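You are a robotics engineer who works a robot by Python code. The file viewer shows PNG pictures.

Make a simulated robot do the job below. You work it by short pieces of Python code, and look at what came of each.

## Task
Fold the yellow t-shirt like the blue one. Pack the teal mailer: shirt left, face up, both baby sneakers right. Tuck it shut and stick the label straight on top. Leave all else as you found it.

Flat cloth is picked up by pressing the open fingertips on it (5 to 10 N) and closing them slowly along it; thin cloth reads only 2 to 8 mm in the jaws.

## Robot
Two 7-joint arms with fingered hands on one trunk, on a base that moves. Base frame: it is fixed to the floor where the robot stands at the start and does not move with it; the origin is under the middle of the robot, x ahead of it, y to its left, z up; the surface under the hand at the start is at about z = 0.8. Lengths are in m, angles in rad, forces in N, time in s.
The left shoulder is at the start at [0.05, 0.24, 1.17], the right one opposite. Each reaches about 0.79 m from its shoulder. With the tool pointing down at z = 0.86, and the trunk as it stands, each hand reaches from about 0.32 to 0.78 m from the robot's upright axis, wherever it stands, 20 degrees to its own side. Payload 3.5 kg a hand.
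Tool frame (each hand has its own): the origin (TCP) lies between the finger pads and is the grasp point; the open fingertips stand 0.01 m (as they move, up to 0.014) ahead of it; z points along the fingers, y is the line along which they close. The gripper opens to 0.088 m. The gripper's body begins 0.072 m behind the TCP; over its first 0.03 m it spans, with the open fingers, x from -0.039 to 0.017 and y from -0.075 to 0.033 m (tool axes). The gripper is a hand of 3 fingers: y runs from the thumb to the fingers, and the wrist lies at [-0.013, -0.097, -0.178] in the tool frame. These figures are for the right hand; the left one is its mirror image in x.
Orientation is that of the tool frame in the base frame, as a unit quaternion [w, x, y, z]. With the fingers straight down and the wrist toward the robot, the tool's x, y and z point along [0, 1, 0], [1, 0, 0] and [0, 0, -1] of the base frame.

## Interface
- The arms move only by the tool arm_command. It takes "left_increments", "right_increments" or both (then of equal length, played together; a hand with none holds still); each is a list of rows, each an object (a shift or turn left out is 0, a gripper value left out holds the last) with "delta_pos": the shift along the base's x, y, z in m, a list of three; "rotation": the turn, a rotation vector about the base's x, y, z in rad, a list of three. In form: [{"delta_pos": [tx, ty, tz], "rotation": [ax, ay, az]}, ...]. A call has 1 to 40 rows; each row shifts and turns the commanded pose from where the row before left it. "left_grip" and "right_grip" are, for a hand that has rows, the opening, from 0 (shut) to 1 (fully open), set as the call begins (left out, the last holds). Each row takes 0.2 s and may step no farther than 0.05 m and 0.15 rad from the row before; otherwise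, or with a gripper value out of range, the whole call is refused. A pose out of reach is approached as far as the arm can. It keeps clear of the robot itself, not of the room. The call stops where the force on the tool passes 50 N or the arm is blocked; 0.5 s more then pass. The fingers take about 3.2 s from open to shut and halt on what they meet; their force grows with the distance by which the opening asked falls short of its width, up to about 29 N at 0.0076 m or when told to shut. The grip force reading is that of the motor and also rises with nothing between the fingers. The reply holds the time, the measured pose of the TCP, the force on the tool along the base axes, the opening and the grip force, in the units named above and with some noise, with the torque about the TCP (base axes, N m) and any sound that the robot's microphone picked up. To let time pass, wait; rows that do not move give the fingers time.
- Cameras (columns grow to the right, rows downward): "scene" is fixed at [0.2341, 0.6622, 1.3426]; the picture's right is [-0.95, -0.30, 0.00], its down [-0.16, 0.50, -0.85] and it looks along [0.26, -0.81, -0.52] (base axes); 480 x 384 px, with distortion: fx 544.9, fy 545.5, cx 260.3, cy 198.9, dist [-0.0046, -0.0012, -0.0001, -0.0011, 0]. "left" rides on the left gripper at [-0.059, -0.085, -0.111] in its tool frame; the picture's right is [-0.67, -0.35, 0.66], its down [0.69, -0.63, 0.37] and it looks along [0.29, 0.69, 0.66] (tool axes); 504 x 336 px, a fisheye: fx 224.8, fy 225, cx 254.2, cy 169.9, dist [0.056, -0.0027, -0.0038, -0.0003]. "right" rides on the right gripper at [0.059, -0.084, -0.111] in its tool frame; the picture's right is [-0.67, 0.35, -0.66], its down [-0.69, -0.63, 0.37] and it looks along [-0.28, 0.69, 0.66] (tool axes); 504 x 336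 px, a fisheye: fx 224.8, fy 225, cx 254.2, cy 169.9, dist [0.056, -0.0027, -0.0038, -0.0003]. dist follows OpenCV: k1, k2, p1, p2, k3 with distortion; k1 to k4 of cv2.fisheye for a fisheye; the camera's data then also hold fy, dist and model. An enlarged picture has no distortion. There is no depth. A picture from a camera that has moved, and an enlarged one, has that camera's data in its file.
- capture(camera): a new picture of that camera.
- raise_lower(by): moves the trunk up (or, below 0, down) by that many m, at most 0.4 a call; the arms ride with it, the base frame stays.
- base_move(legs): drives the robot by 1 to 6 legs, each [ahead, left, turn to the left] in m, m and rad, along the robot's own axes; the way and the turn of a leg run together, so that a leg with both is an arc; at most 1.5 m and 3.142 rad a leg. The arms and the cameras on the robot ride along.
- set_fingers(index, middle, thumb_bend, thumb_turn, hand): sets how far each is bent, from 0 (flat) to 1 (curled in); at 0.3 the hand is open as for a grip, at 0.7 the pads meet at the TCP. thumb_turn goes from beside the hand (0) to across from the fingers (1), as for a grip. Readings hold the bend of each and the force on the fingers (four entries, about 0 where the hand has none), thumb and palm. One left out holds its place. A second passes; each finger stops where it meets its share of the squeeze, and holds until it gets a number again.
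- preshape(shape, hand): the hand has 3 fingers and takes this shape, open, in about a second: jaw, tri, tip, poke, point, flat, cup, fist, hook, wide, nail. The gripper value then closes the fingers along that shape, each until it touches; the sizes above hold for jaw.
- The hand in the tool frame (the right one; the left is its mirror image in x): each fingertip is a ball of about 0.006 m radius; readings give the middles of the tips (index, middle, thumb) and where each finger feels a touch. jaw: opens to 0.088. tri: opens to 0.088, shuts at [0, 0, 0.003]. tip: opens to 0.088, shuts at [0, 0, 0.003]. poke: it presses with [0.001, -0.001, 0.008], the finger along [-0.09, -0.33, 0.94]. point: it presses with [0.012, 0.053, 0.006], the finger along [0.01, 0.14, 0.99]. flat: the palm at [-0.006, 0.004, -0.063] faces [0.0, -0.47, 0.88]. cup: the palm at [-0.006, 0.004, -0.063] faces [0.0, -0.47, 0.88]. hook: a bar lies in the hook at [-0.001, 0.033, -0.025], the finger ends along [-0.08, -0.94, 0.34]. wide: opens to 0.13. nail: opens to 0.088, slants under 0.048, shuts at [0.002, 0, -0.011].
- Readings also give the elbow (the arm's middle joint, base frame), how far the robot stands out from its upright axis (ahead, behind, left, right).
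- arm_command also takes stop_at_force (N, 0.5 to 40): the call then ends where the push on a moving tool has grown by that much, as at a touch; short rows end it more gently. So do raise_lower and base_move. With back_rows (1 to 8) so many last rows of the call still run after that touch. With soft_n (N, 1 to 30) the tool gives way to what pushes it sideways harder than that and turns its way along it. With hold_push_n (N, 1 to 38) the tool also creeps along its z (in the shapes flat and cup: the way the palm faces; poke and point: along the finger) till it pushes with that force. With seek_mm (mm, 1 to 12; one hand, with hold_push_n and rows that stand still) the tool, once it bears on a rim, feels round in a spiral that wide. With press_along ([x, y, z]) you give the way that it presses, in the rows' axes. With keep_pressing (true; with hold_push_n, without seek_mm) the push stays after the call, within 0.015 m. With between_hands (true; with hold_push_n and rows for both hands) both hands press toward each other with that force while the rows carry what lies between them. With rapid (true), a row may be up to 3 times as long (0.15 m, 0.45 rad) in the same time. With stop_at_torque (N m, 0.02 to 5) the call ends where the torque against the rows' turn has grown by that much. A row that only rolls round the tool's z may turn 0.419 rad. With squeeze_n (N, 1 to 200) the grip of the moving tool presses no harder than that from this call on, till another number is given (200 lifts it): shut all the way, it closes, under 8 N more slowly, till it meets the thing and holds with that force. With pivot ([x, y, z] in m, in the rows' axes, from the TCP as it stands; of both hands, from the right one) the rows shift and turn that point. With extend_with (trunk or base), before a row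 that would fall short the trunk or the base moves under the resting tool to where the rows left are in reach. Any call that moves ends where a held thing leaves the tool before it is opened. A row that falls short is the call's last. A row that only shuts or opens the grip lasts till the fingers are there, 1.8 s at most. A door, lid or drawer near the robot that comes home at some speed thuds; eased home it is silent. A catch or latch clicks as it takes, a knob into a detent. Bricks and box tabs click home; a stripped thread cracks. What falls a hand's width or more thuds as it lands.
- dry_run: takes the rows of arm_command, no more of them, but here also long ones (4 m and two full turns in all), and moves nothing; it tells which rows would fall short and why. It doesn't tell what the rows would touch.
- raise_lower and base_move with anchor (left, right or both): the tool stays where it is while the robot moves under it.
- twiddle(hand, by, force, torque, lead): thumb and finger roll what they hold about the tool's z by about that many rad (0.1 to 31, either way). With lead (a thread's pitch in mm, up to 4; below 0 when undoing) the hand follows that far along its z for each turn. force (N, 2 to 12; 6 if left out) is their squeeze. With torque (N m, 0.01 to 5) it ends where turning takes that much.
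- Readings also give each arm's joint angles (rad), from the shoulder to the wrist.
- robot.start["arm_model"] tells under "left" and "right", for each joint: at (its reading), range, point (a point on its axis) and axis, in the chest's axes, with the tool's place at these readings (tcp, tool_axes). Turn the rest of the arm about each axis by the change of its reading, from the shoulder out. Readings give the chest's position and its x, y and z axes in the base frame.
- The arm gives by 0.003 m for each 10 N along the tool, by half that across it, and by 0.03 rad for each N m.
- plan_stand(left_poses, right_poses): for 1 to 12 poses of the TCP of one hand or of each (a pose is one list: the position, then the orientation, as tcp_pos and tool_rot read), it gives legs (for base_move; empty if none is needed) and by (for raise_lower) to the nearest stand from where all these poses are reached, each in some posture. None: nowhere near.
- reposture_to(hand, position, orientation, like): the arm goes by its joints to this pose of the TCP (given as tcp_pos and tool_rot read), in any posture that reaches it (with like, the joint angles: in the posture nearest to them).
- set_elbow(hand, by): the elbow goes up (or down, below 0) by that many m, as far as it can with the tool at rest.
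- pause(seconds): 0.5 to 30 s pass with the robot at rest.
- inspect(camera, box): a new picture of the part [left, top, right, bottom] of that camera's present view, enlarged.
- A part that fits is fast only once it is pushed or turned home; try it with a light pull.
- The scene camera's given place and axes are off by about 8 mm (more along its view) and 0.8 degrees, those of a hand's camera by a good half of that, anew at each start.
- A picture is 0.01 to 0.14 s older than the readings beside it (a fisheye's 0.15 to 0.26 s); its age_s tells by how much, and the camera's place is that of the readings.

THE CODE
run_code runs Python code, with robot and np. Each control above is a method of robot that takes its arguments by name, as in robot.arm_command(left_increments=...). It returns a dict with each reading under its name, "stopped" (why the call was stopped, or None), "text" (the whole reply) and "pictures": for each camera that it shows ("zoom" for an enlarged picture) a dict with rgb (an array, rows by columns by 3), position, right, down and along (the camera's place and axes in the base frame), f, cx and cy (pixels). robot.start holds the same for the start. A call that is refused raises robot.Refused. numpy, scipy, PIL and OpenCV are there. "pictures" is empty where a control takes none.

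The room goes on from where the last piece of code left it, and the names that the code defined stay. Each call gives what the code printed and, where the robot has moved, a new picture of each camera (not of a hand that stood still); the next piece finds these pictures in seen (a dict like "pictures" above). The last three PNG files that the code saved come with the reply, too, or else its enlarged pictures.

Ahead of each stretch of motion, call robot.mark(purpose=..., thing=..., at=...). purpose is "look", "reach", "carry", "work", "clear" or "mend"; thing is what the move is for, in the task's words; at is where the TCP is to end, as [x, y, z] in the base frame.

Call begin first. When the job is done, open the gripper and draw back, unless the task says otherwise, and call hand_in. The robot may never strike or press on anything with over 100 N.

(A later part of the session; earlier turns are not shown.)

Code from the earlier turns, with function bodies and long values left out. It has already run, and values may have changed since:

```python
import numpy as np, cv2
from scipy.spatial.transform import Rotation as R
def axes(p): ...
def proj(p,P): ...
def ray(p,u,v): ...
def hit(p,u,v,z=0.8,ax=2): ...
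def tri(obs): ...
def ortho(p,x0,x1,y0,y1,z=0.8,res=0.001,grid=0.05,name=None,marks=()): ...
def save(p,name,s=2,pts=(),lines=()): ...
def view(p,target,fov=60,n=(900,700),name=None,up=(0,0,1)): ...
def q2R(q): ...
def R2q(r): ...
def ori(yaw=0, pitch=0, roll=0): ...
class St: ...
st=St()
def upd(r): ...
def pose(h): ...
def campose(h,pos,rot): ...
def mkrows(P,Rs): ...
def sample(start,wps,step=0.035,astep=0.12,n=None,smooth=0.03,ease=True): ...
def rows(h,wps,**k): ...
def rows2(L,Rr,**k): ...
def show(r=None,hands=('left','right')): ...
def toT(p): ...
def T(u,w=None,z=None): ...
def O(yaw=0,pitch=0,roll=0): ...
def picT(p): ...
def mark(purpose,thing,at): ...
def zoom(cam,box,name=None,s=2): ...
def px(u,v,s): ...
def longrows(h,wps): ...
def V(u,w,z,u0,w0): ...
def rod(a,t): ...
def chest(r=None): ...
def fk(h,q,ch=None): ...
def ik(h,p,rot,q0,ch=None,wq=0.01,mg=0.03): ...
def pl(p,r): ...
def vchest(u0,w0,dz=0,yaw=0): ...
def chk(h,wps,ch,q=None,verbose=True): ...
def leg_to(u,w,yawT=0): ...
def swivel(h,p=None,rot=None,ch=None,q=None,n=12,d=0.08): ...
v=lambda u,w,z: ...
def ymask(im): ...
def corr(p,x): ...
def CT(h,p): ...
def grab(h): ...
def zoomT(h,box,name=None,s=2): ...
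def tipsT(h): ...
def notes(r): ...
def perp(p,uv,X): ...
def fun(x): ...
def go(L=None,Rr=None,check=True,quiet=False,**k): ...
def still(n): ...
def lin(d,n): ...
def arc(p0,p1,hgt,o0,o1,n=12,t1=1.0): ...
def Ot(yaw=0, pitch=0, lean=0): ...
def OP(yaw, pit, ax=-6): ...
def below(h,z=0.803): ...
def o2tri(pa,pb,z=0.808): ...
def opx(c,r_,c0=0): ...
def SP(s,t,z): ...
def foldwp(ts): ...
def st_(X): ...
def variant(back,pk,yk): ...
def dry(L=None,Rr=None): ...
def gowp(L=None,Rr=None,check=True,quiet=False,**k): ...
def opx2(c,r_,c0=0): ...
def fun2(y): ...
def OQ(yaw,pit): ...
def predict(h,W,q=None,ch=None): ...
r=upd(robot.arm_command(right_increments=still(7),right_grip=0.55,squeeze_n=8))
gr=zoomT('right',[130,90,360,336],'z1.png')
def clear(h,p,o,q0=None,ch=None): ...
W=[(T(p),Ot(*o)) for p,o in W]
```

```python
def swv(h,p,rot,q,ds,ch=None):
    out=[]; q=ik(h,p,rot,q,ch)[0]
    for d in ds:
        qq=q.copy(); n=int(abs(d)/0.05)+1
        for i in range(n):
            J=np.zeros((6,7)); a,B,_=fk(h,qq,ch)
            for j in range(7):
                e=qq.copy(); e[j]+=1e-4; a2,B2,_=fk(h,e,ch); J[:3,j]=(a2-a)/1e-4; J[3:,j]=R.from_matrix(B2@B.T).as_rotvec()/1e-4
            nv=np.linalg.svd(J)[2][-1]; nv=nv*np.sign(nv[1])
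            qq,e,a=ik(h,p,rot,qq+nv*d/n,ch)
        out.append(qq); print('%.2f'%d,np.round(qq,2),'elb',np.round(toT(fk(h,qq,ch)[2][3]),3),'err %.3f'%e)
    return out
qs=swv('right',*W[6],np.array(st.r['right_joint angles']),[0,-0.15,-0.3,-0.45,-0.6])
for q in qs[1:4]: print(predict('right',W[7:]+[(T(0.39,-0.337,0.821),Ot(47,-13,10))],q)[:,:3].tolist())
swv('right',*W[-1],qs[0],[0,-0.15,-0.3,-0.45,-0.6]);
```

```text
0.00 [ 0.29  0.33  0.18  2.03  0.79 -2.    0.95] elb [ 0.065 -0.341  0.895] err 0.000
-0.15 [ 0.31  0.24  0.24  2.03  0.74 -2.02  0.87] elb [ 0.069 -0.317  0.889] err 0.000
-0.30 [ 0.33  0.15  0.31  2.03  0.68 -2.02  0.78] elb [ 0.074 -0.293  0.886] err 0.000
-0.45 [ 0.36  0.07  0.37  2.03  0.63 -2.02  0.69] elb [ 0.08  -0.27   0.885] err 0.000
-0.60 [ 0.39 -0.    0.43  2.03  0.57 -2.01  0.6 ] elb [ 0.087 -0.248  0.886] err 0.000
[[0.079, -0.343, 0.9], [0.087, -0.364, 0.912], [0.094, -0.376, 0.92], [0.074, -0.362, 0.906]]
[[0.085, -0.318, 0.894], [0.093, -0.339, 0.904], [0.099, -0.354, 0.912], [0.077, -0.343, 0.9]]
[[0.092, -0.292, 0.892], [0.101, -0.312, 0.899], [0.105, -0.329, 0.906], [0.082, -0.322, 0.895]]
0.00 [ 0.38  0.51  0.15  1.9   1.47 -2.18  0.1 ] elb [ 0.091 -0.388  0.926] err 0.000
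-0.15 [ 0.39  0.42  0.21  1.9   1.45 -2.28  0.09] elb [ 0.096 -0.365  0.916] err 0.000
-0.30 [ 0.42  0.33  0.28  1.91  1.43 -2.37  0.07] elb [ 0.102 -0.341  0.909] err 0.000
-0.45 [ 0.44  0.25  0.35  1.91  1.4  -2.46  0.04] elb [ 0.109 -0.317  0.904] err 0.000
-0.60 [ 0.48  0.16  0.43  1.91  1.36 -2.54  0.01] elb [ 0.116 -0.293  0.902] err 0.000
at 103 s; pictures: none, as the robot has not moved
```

```python
r=upd(robot.set_elbow(hand='right',by=-0.02)); show(hands=('right',)); notes(r)
pe=predict('right',W); print(pe[-3:])
if pe[:,1].min()>-0.36:
    gowp(None,W,right_grip=0.72)
    gr=zoomT('right',[90,130,300,336],'z1.png'); ortho(gr,0.32,0.48,-0.43,-0.27,z=0.808,res=0.0002,grid=0.02,name='o1.png',marks=tipsT('right'));
```

```text
t 103.7 stopped None base [-0.0566, -0.0262, 0.365] trunk [-0.249, 0.205]
  right T [ 0.4008 -0.3611  0.8095] yaw/pitch/roll [-25.9   0.7  -0.2] F [-1.5 -0.7  5.5] w 0.0723 gf 2.8 ff [0.1, 3.4, 0.0, 0.0, 1.1, 0.0] elbT [ 0.038 -0.31   0.88 ]
NOTES []
[[ 0.081 -0.334  0.898  0.     0.   ]
 [ 0.089 -0.355  0.909  0.     0.   ]
 [ 0.095 -0.368  0.917  0.     0.   ]]
at 104 s; pictures: scene
```

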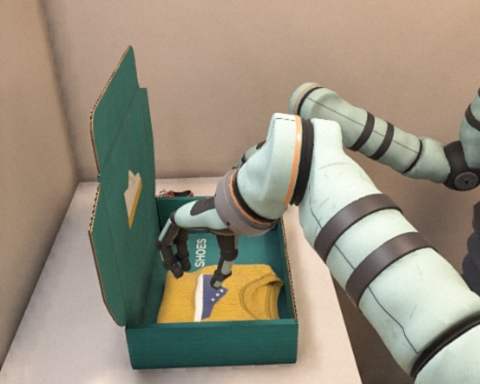

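```python
gowp(None,W[:-1],right_grip=0.72)
if toT(st.r['right_elbow'])[1]<-0.335:
    r=upd(robot.set_elbow(hand='right',by=-0.02)); show(hands=('right',))
gr=zoomT('right',[90,130,300,336],'z1.png'); ortho(gr,0.32,0.48,-0.43,-0.27,z=0.808,res=0.0002,grid=0.02,name='o1.png',marks=tipsT('right'));
```

```text
t 106.8 stopped None base [-0.0566, -0.0262, 0.365] trunk [-0.249, 0.205]
  left T [0.491  0.0537 0.9539] yaw/pitch/roll [-31.5   6.1   3.6] F [0.3 0.3 0.3] w 0.0299 gf 0.1 ff [0.0, 0.0, 0.0, 0.0, 0.1, 0.0] elbT [0.245 0.356 1.059]
  right T [ 0.393  -0.3415  0.8749] yaw/pitch/roll [27.4 -9.3 -7. ] F [1.  0.7 0.7] w 0.0922 gf 0.2 ff [0.0, 0.0, 0.0, 0.1, 0.0, 0.1] elbT [ 0.083 -0.376  0.916]
NOTES ["right joints allow a turn about the tool's z of: [2.269, -4.538]"]
t 107.6 stopped None base [-0.0566, -0.0262, 0.365] trunk [-0.249, 0.205]
  right T [ 0.3929 -0.3412  0.8752] yaw/pitch/roll [27.3 -9.2 -6.8] F [ 1.7 -1.  -1.2] w 0.0922 gf 0.0 ff [0.0, 0.0, 0.1, 0.1, 0.0, 0.0] elbT [ 0.099 -0.312  0.899]
at 108 s; pictures: scene, right, z1.png, o1.png
```

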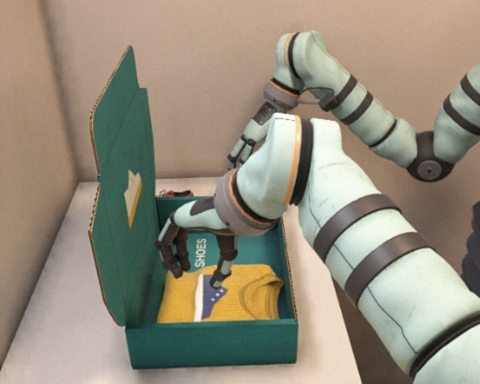

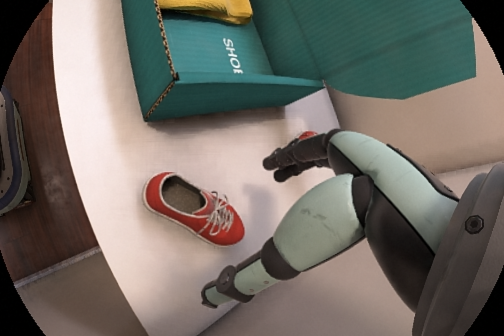

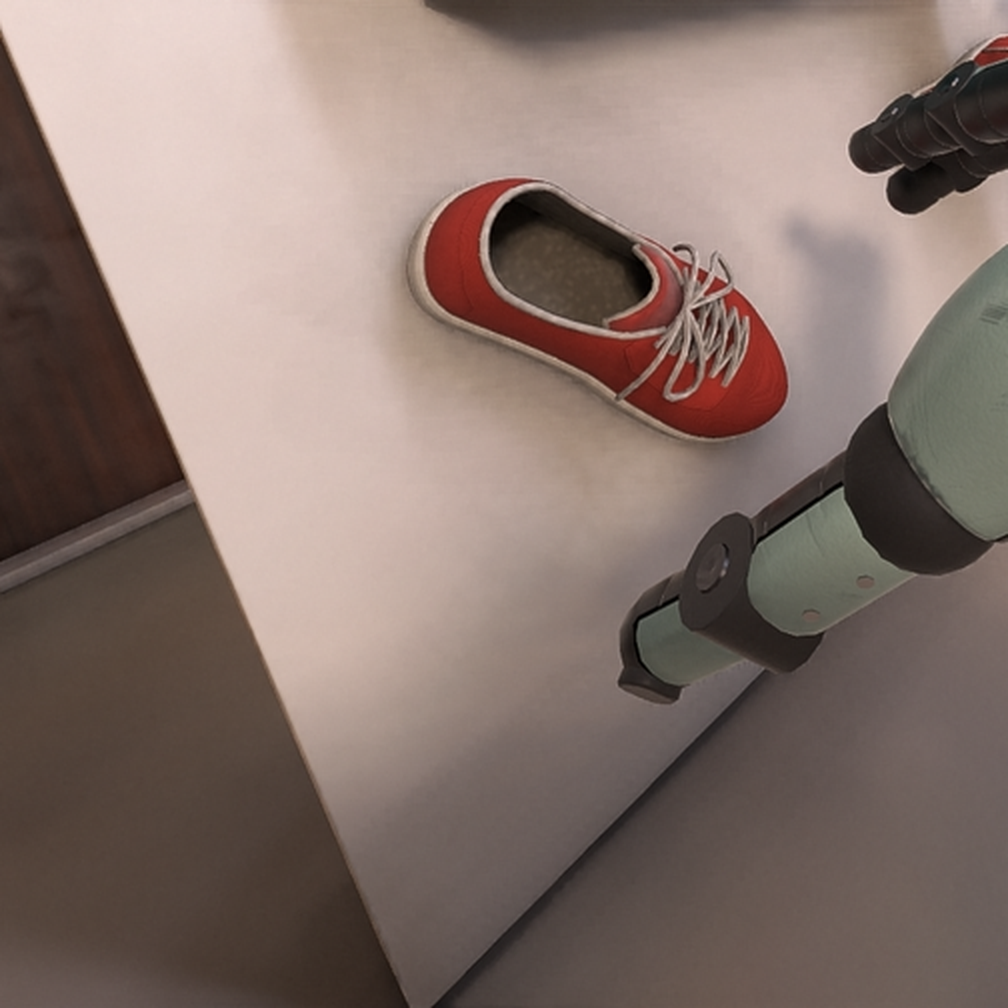

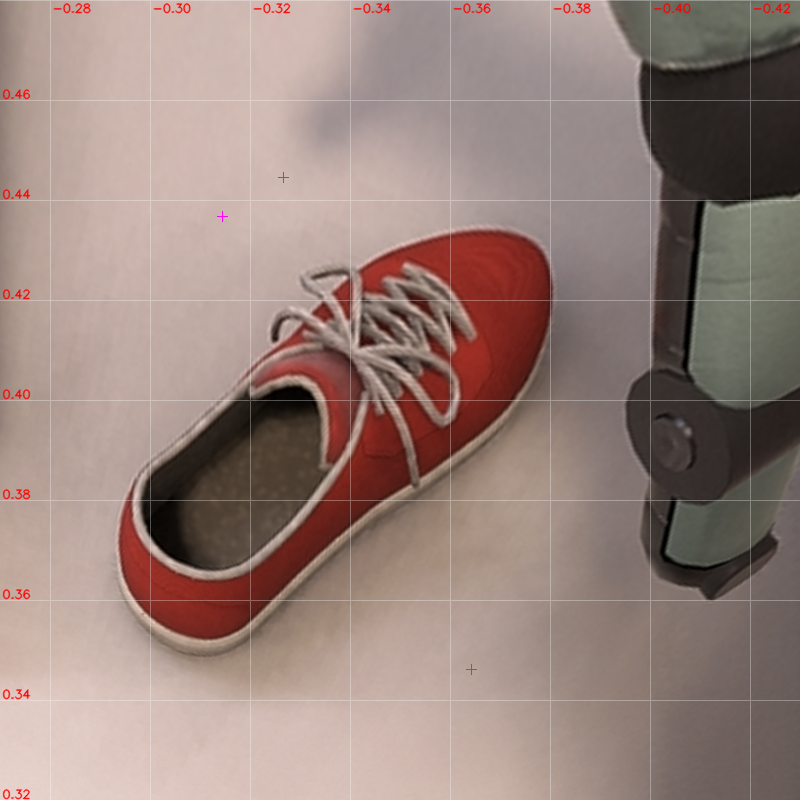

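```python
gB=np.array([0.389,-0.335]); oB=Ot(46,-13,10)
go(None,[(T(0.3895,-0.336,0.858),oB),(T(*gB,0.845),oB),(T(*gB,0.8215),oB)],right_grip=0.46,smooth=0.01,step=0.02)
print(tipsT('right'))
gr=zoomT('right',[130,120,330,320],'z0.png')
r=upd(robot.arm_command(right_increments=still(8),right_grip=0.1,squeeze_n=10)); show(hands=('right',)); notes(r); print(r['right_fingertips'],tipsT('right'))
gr=zoomT('right',[130,120,330,320],'z1.png')
```

```text
t 109.2 stopped None base [-0.0566, -0.0262, 0.365] trunk [-0.249, 0.205]
  left T [0.4908 0.054  0.9541] yaw/pitch/roll [-31.5   6.1   3.6] F [-0.7  0.6  1.1] w 0.0299 gf 0.2 ff [0.0, 0.1, 0.0, 0.0, 0.0, 0.0] elbT [0.245 0.356 1.059]
  right T [ 0.3888 -0.3352  0.8211] yaw/pitch/roll [ 48.1 -13.4  -9.9] F [ 1.2 -1.1 -0.3] w 0.0607 gf 0.1 ff [0.1, 0.0, 0.0, 0.0, 0.0, 0.0] elbT [ 0.079 -0.319  0.893]
NOTES ["right joints allow a turn about the tool's z of: [1.396, -4.189]"]
[[ 0.40973813 -0.30744854  0.80875244]
 [ 0.41988443 -0.31725595  0.81112883]
 [ 0.3631601  -0.36103218  0.82708192]]
t 111.7 stopped None base [-0.0566, -0.0262, 0.365] trunk [-0.249, 0.205]
  right T [ 0.3888 -0.3353  0.8213] yaw/pitch/roll [ 48.1 -13.3 -10. ] F [ 1.3 -1.  -0.4] w 0.0291 gf 10.3 ff [6.2, 2.8, 0.0, 0.0, 9.0, 0.0] elbT [ 0.079 -0.319  0.893]
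NOTES ["right joints allow a turn about the tool's z of: [1.396, -4.189]"]
[[0.0061, 0.0201, 0.0039], [-0.0089, 0.0199, 0.0044], [-0.0003, -0.0246, 0.0023]] [[ 0.39783161 -0.31835387  0.81195317]
 [ 0.40868398 -0.32849462  0.81411679]
 [ 0.37221314 -0.35331584  0.82471893]]
at 112 s; pictures: scene, right, z0.png, z1.png
```

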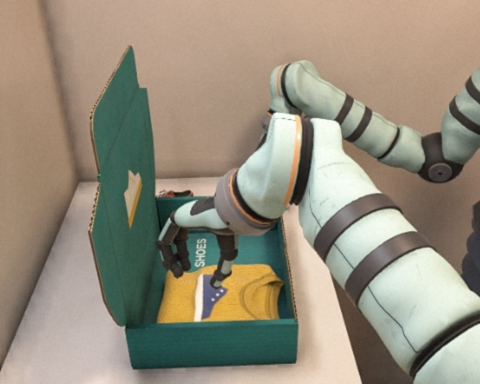

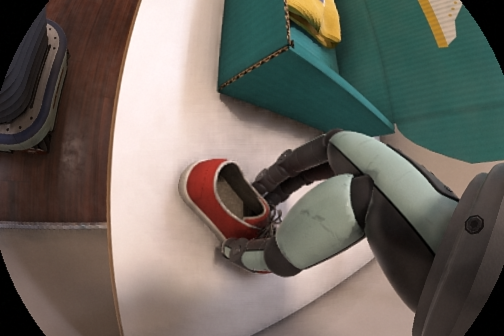

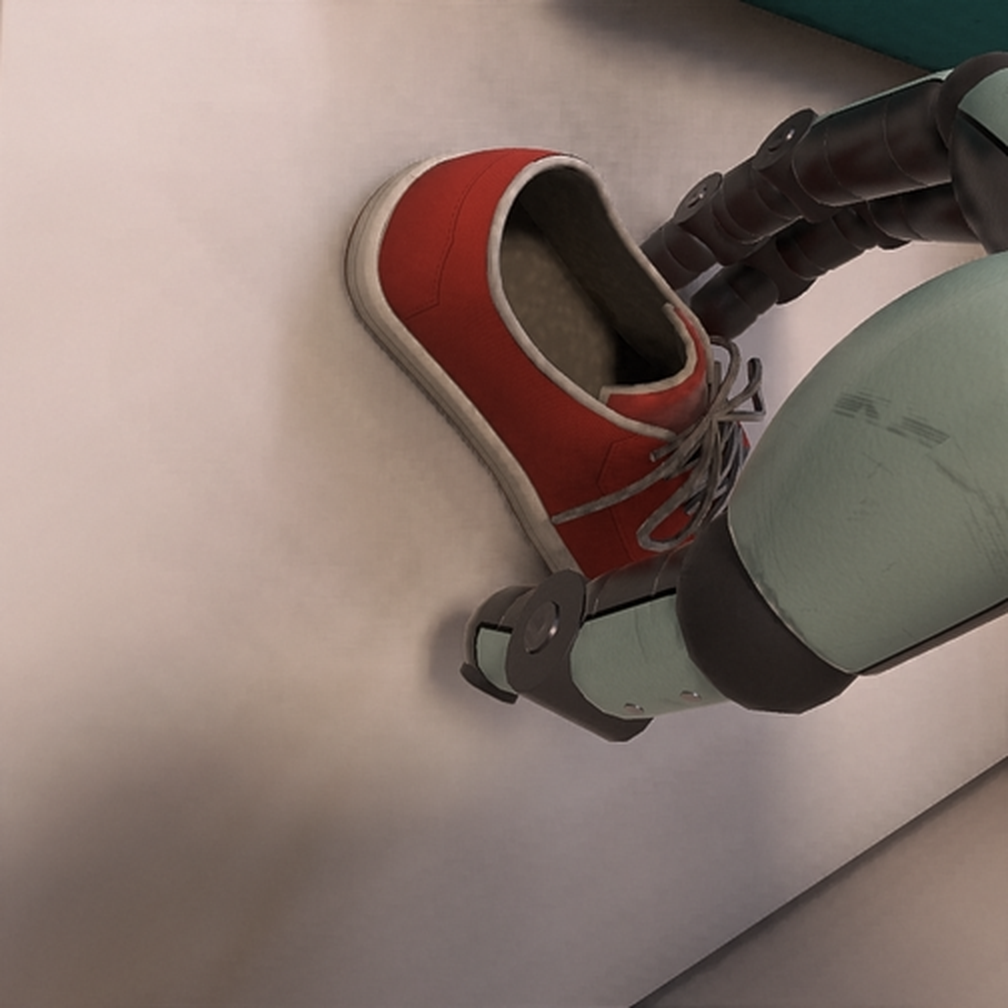

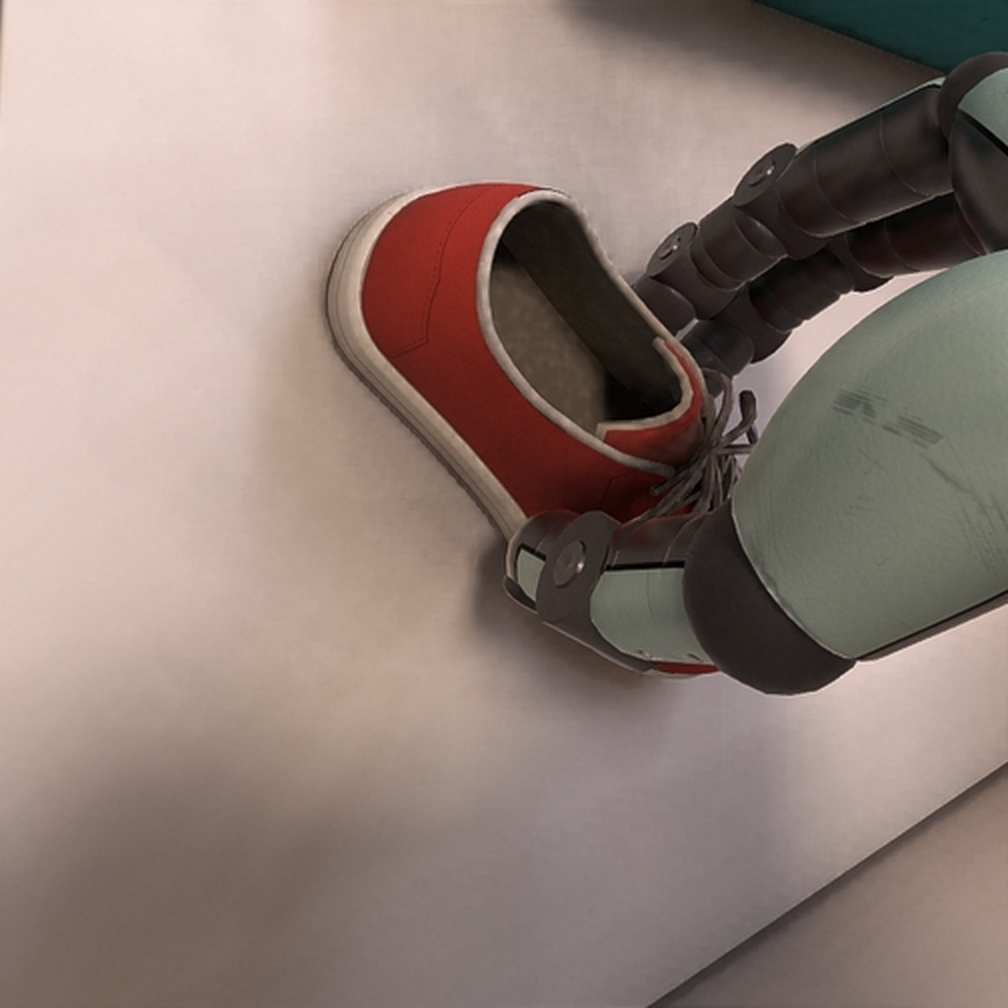

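```python
g0=grab('right'); ortho(gr,0.32,0.48,-0.43,-0.27,z=0.805,res=0.0002,grid=0.02,name='o1.png',marks=list(tipsT('right'))+[toT(pose('right')[0])]);
ortho(gr,0.32,0.48,-0.43,-0.27,z=0.836,res=0.0002,grid=0.02,name='o2.png',marks=list(tipsT('right'))+[toT(pose('right')[0])]);
```

```text
at 112 s; pictures: o1.png, o2.png
```

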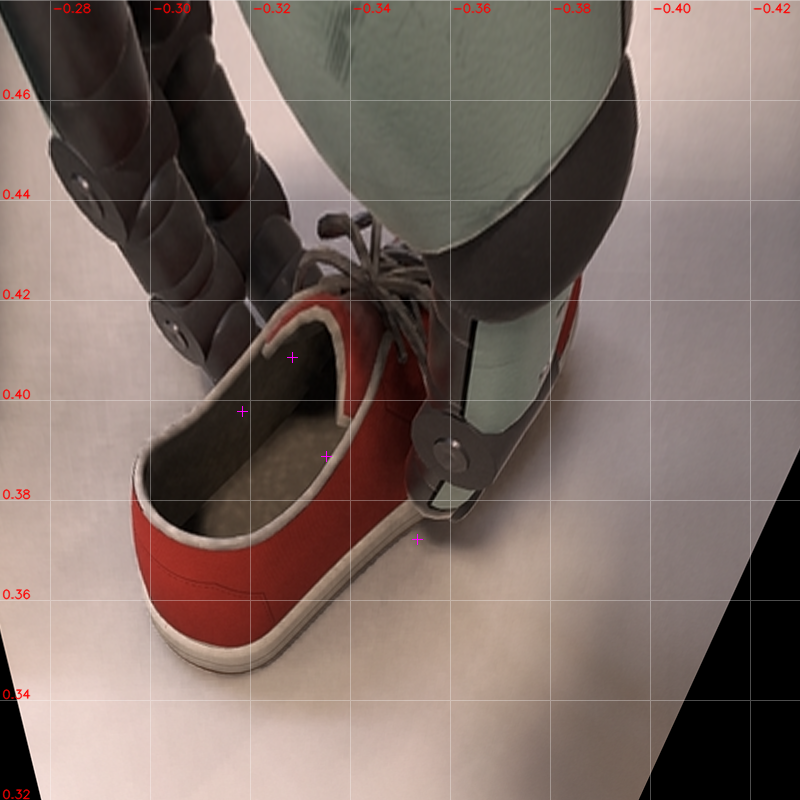

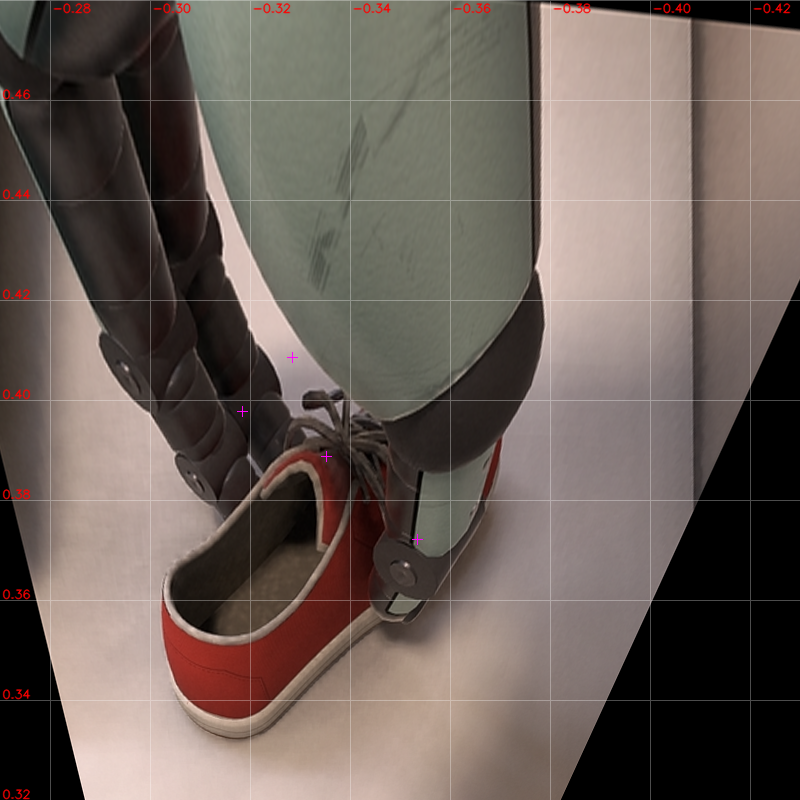

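```python
oP=Ot(89,-13,10); pP=np.array([0.462,-0.192])
Wc=[(T(0.39,-0.333,0.875),oB),(T(0.405,-0.30,0.908),Ot(52,-13,10)),(T(0.445,-0.225,0.912),Ot(76,-13,10)),(T(*pP,0.895),oP),(T(*pP,0.86),oP)]
print(predict('right',Wc))
mark('carry','near baby sneaker into the mailer, right',T(*pP,0.825))
rw=rows('right',Wc,step=0.03,smooth=0.015)
pe,oe=T(*pP,0.86),oP
rw+=mkrows([T(*pP,z) for z in (0.86,0.845,0.834,0.828,0.825)],[oP]*5)
d=robot.dry_run(right_increments=rw)['text']; print(d[:40])
if d.startswith('every'):
    r=upd(robot.arm_command(right_increments=rw)); show(); notes(r)
    gr=zoomT('right',[90,80,350,336],'z1.png'); gl=zoomT('left',[330,0,504,140],'z2.png')
```

```text
[[ 0.102 -0.341  0.908  0.     0.   ]
 [ 0.131 -0.349  0.926  0.     0.   ]
 [ 0.179 -0.308  0.945  0.     0.   ]
 [ 0.193 -0.283  0.952  0.     0.   ]
 [ 0.181 -0.278  0.94   0.     0.   ]]
every row is in reach
right fingertips a
t 115.0 stopped None base [-0.0566, -0.0262, 0.365] trunk [-0.249, 0.205]
  left T [0.4908 0.0542 0.9537] yaw/pitch/roll [-31.5   6.1   3.6] F [-0.5 -0.   0.7] w 0.0299 gf 0.1 ff [0.1, 0.1, 0.0, 0.0, 0.0, 0.0] elbT [0.245 0.356 1.059]
  right T [ 0.4625 -0.1919  0.8246] yaw/pitch/roll [ 91.3 -13.1  -9.4] F [ 0.7 -0.2  1.1] w 0.0306 gf 9.9 ff [5.7, 3.5, 0.1, 0.0, 9.6, 0.0] elbT [ 0.171 -0.294  0.936]
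NOTES ["right joints allow a turn about the tool's z of: [1.396, -3.491]"]
at 115 s; pictures: scene, right, z1.png, z2.png
```

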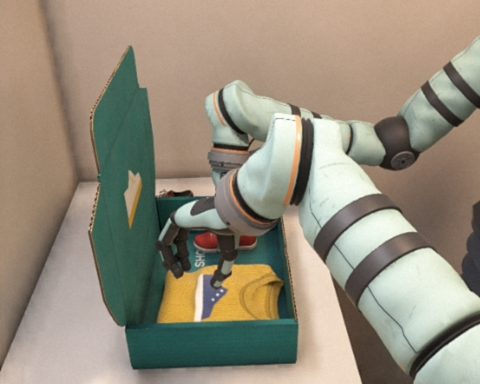

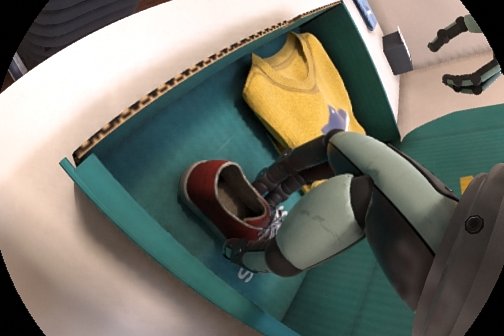

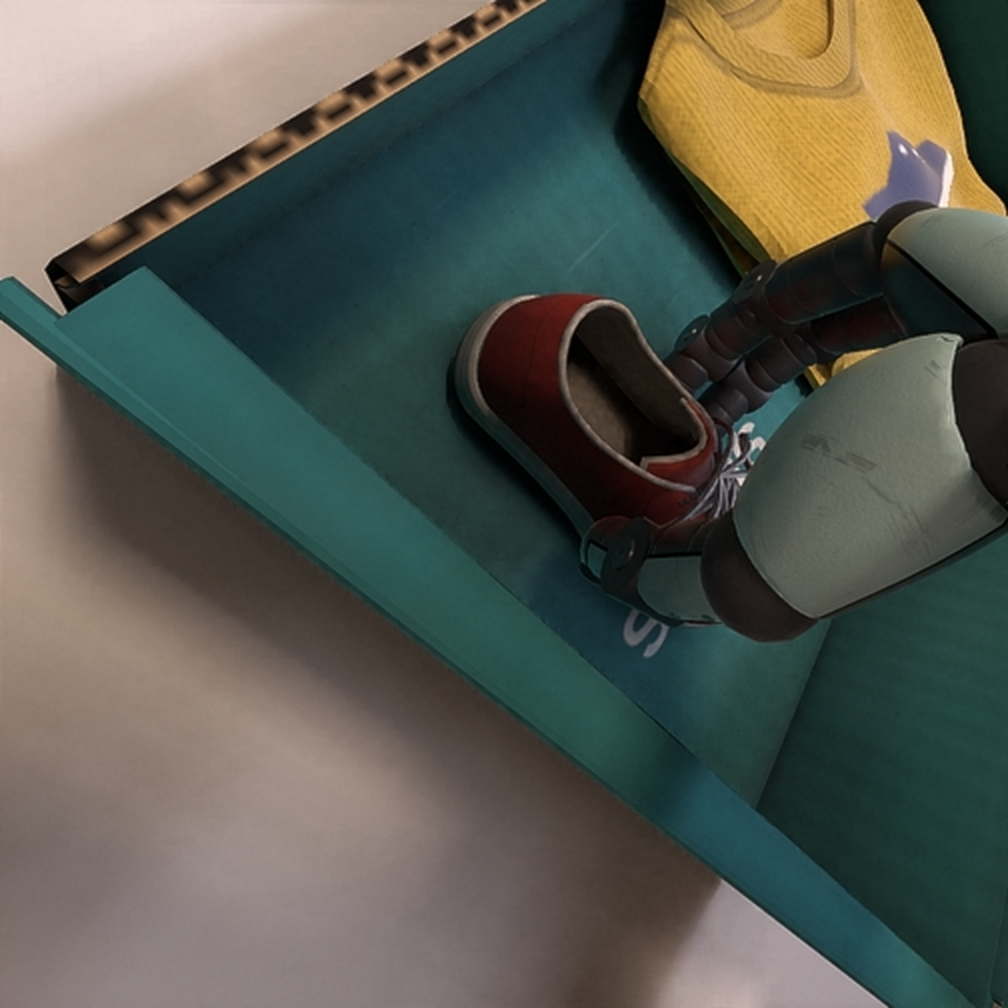

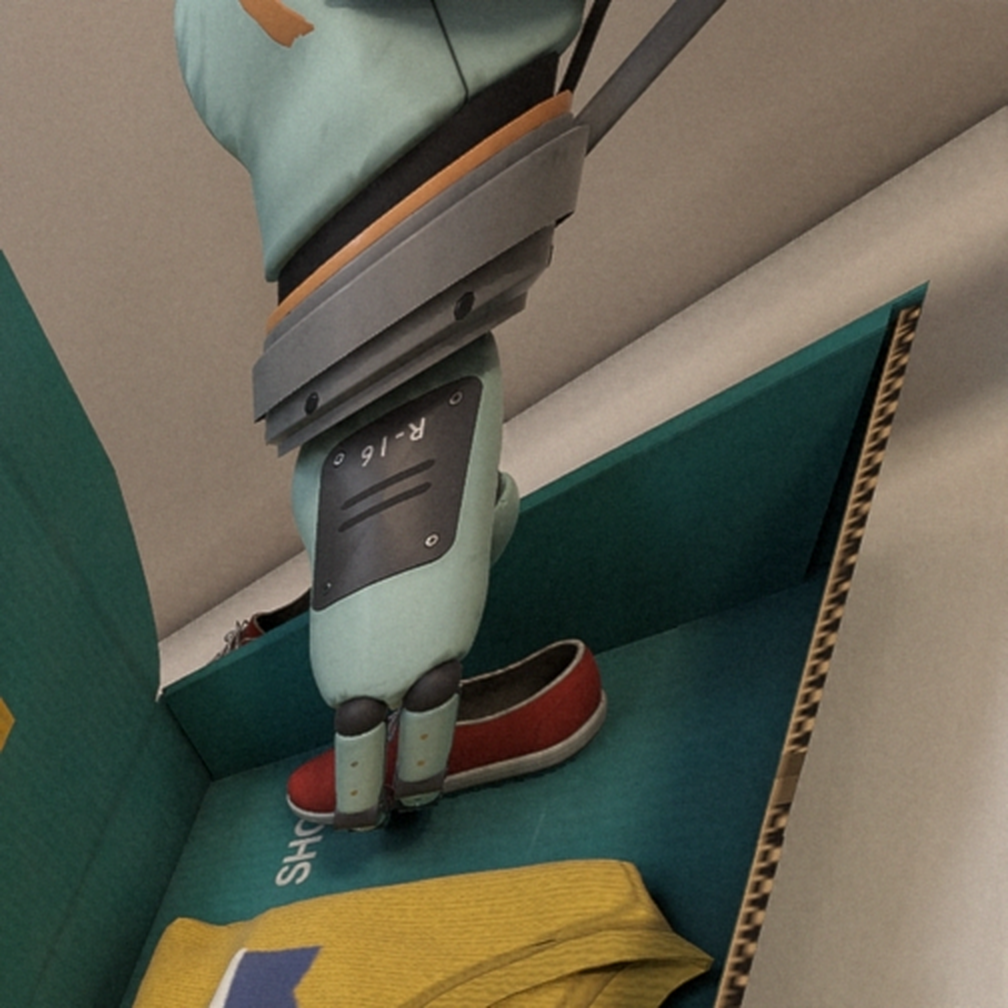

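```python
mark('clear','near baby sneaker',T(*pP,0.89))
gowp(None,[(T(0.462,-0.1915,0.825),oP),(T(0.462,-0.191,0.826),oP),(T(0.462,-0.1905,0.829),oP),(T(0.462,-0.190,0.84),oP),(T(0.462,-0.190,0.862),oP),(T(0.464,-0.195,0.885),oP)],right_grip=0.34,quiet=True)
oA=Ot(91,-14,25)
Wc=[(T(0.475,-0.235,0.905),Ot(90,-14,15)),(T(0.50,-0.305,0.90),Ot(91,-14,22)),(T(0.535,-0.32,0.872),oA)]
print(predict('right',Wc))
mark('reach','far baby sneaker',T(0.567,-0.318,0.821))
go(None,Wc,right_grip=0.42)
gr=zoomT('right',[130,110,330,310],'z1.png'); ortho(gr,0.48,0.64,-0.39,-0.23,z=0.808,res=0.0002,grid=0.02,name='o1.png',marks=tipsT('right'));
zs=zoomT('scene',[110,100,350,330],'z2.png')
```

```text
[[ 0.191 -0.325  0.962  0.     0.   ]
 [ 0.186 -0.346  0.966  0.     0.   ]
 [ 0.198 -0.343  0.976  0.     0.   ]]
t 118.3 stopped None base [-0.0566, -0.0262, 0.365] trunk [-0.249, 0.205]
  left T [0.4909 0.0539 0.954 ] yaw/pitch/roll [-31.5   6.1   3.6] F [-0.3  0.   0.7] w 0.0299 gf 0.1 ff [0.0, 0.0, 0.0, 0.1, 0.0, 0.0] elbT [0.245 0.356 1.059]
  right T [ 0.5349 -0.3205  0.8718] yaw/pitch/roll [ 97.6 -15.6 -24.2] F [-1.2 -0.8 -0.4] w 0.0535 gf 0.1 ff [0.0, 0.0, 0.0, 0.1, 0.1, 0.0] elbT [ 0.197 -0.338  0.974]
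NOTES ["right joints allow a turn about the tool's z of: [1.745, -3.142]"]
at 118 s; pictures: scene, right, z1.png, o1.png, z2.png
```

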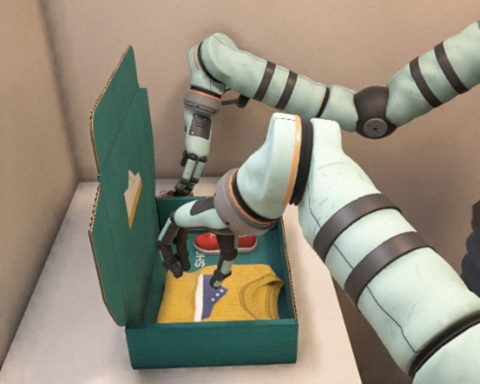

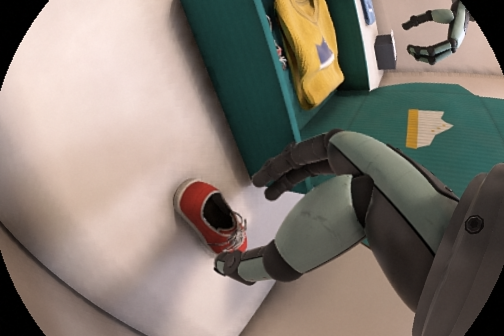

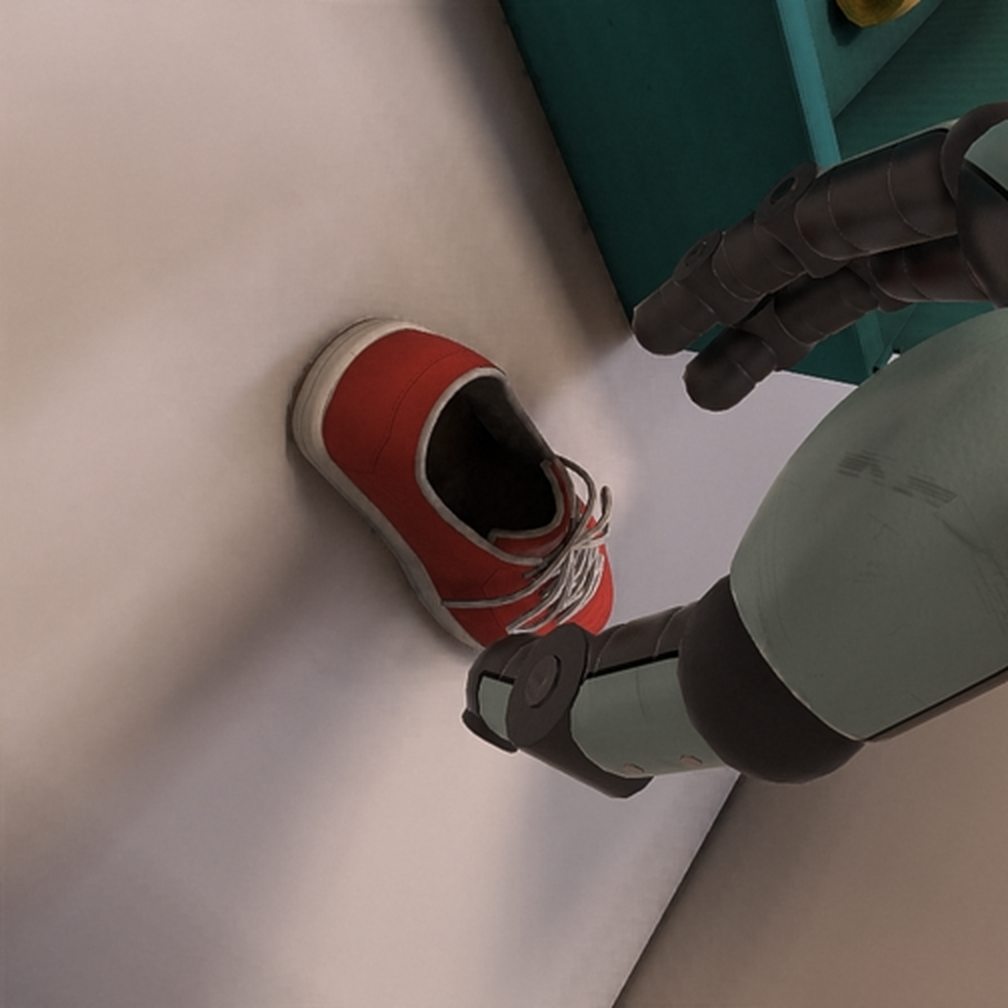

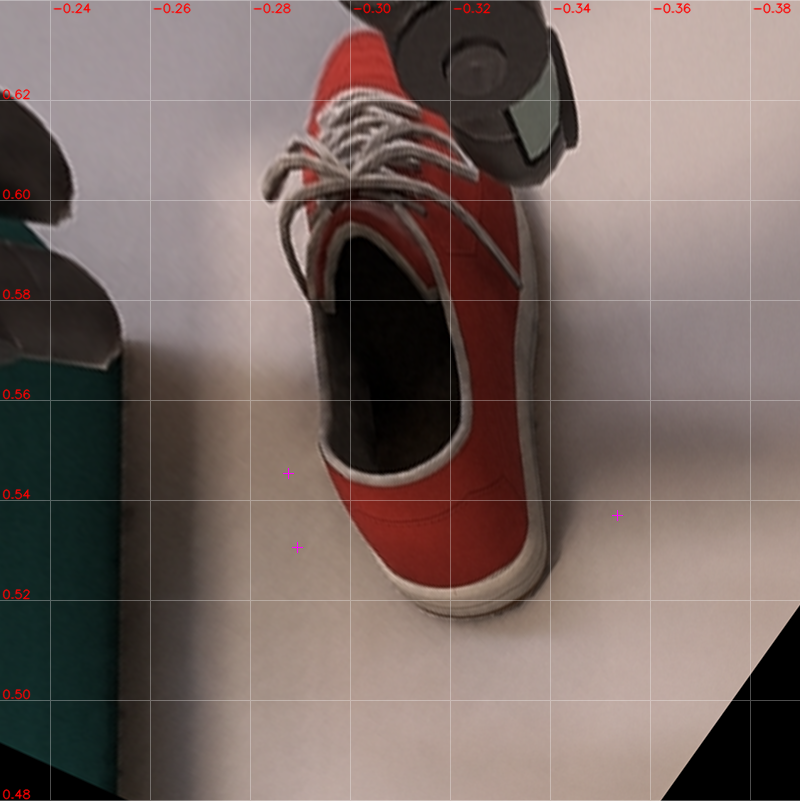

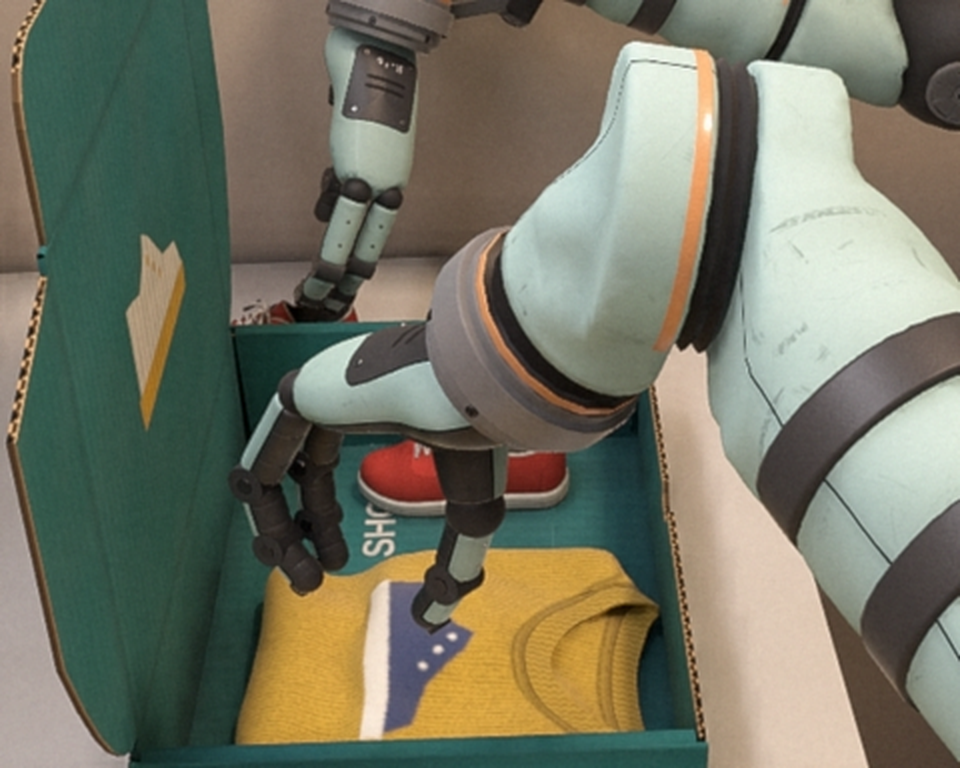

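```python
gA=np.array([0.564,-0.3185]); oA=Ot(95,-14,25)
go(None,[(T(0.552,-0.319,0.85),oA),(T(*gA,0.8225),oA)],smooth=0.01,step=0.016,quiet=True)
r=upd(robot.arm_command(right_increments=still(7),right_grip=0.1,squeeze_n=10)); show(hands=('right',)); notes(r); print(r['right_fingertips'],tipsT('right'))
gr=zoomT('right',[130,110,330,310],'z1.png'); ortho(gr,0.48,0.64,-0.39,-0.23,z=0.806,res=0.0002,grid=0.02,name='o1.png',marks=tipsT('right'));
print('shoe1 sole left edge',hit(zs,*px(470,518,2),0.805),hit(zs,*px(570,485,2),0.808),hit(zs,*px(358,478,2),0.812))
```

```text
t 121.8 stopped None base [-0.0566, -0.0262, 0.365] trunk [-0.249, 0.205]
  right T [ 0.564  -0.318   0.8227] yaw/pitch/roll [101.2 -15.2 -24. ] F [ 1.6  0.2 -0.8] w 0.0312 gf 9.8 ff [5.5, 2.9, 0.0, 0.0, 8.8, 0.0] elbT [ 0.22  -0.329  0.995]
NOTES ["right joints allow a turn about the tool's z of: [1.745, -0.698]"]
[[0.0058, 0.021, 0.004], [-0.0096, 0.0208, 0.0028], [-0.0003, -0.0217, 0.0018]] [[ 0.55880965 -0.299469    0.81178925]
 [ 0.57210225 -0.29672471  0.81916595]
 [ 0.56681948 -0.33930549  0.82642607]]
shoe1 sole left edge [ 0.46183358 -0.17258574  0.805     ] [ 0.41265816 -0.19181463  0.808     ] [ 0.51588498 -0.19924949  0.812     ]
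at 122 s; pictures: scene, right, z1.png, o1.png
```

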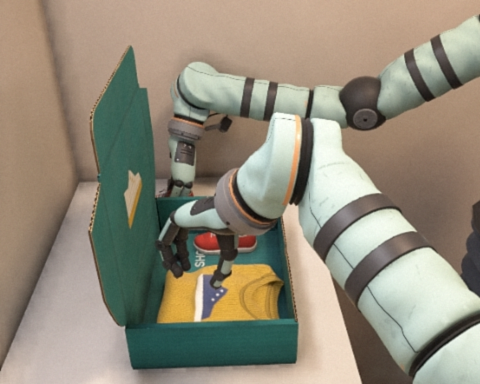

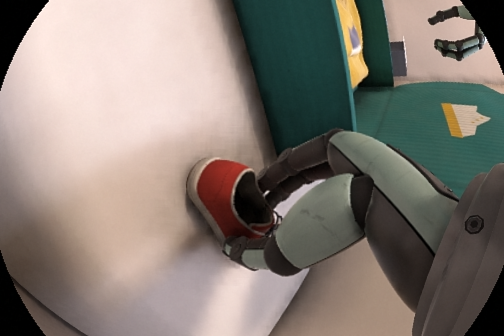

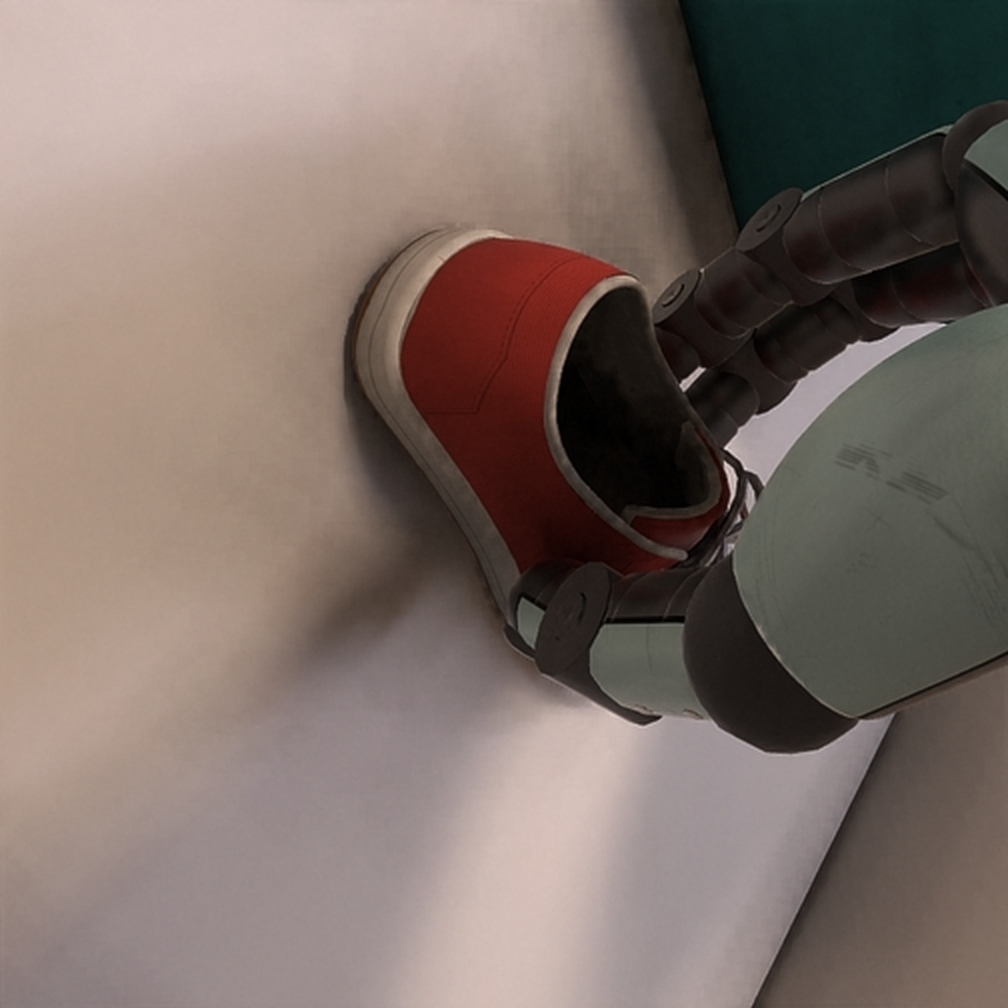

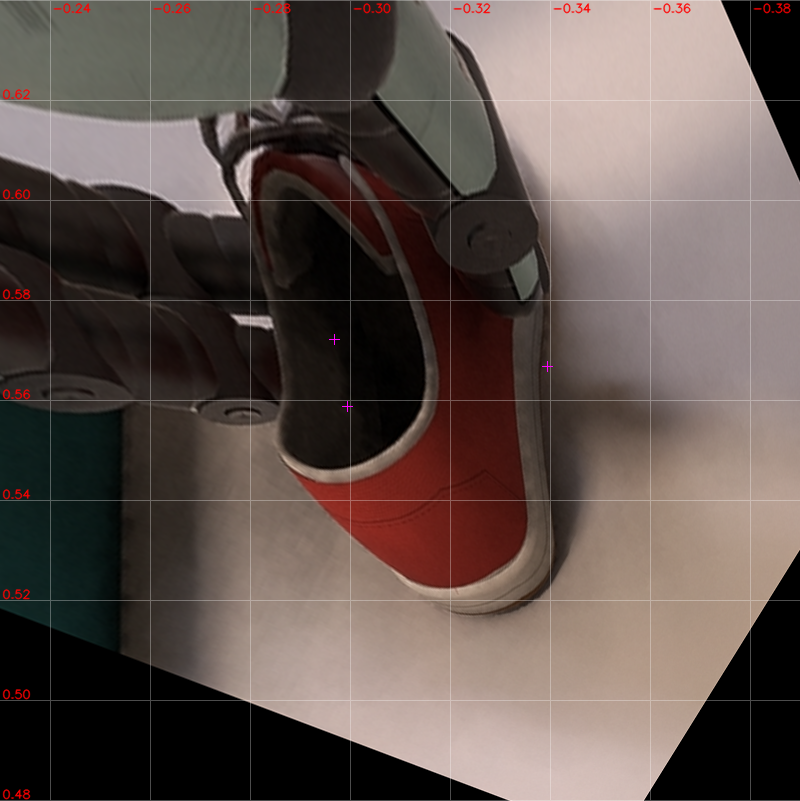

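```python
oP=Ot(88,-9,22); pP=np.array([0.491,-0.146])
Wc=[(T(0.556,-0.32,0.842),oA),(T(0.515,-0.322,0.872),Ot(92,-14,25)),(T(0.495,-0.305,0.908),Ot(90,-13,24)),(T(0.49,-0.24,0.915),Ot(88,-11,23)),(T(0.491,-0.16,0.912),oP),(T(*pP,0.89),oP),(T(*pP,0.86),oP)]
print(predict('right',Wc))
mark('carry','far baby sneaker into the mailer, right',T(*pP,0.826))
rw=rows('right',Wc,step=0.03,smooth=0.012)
rw+=mkrows([T(*pP,z) for z in (0.86,0.846,0.835,0.829,0.826)],[oP]*5)
d=robot.dry_run(right_increments=rw)['text']; print(d[:40])
if d.startswith('every'):
    r=upd(robot.arm_command(right_increments=rw)); show(); notes(r)
    gr=zoomT('right',[90,80,350,336],'z1.png'); gl=zoomT('left',[330,0,504,140],'z2.png')
```

```text
[[ 0.216 -0.333  0.991  0.     0.   ]
 [ 0.183 -0.35   0.964  0.     0.   ]
 [ 0.177 -0.361  0.965  0.     0.   ]
 [ 0.183 -0.334  0.957  0.     0.   ]
 [ 0.193 -0.292  0.953  0.     0.   ]
 [ 0.186 -0.283  0.945  0.     0.   ]
 [ 0.176 -0.281  0.936  0.     0.   ]]
every row is in reach
right fingertips a
t 125.3 stopped None base [-0.0566, -0.0262, 0.365] trunk [-0.249, 0.205]
  left T [0.4909 0.0543 0.954 ] yaw/pitch/roll [-31.5   6.1   3.6] F [-0.6  0.7  0.5] w 0.0299 gf 0.2 ff [0.0, 0.1, 0.0, 0.0, 0.1, 0.0] elbT [0.245 0.356 1.059]
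  right T [ 0.4911 -0.1454  0.8262] yaw/pitch/roll [ 91.8 -10.  -22.2] F [-1.4 -0.1  0.5] w 0.0311 gf 10.0 ff [5.1, 3.5, 0.0, 0.0, 9.1, 0.0] elbT [ 0.165 -0.288  0.931]
NOTES ["right joints allow a turn about the tool's z of: [1.047, -3.665]"]
at 126 s; pictures: scene, right, z1.png, z2.png
```

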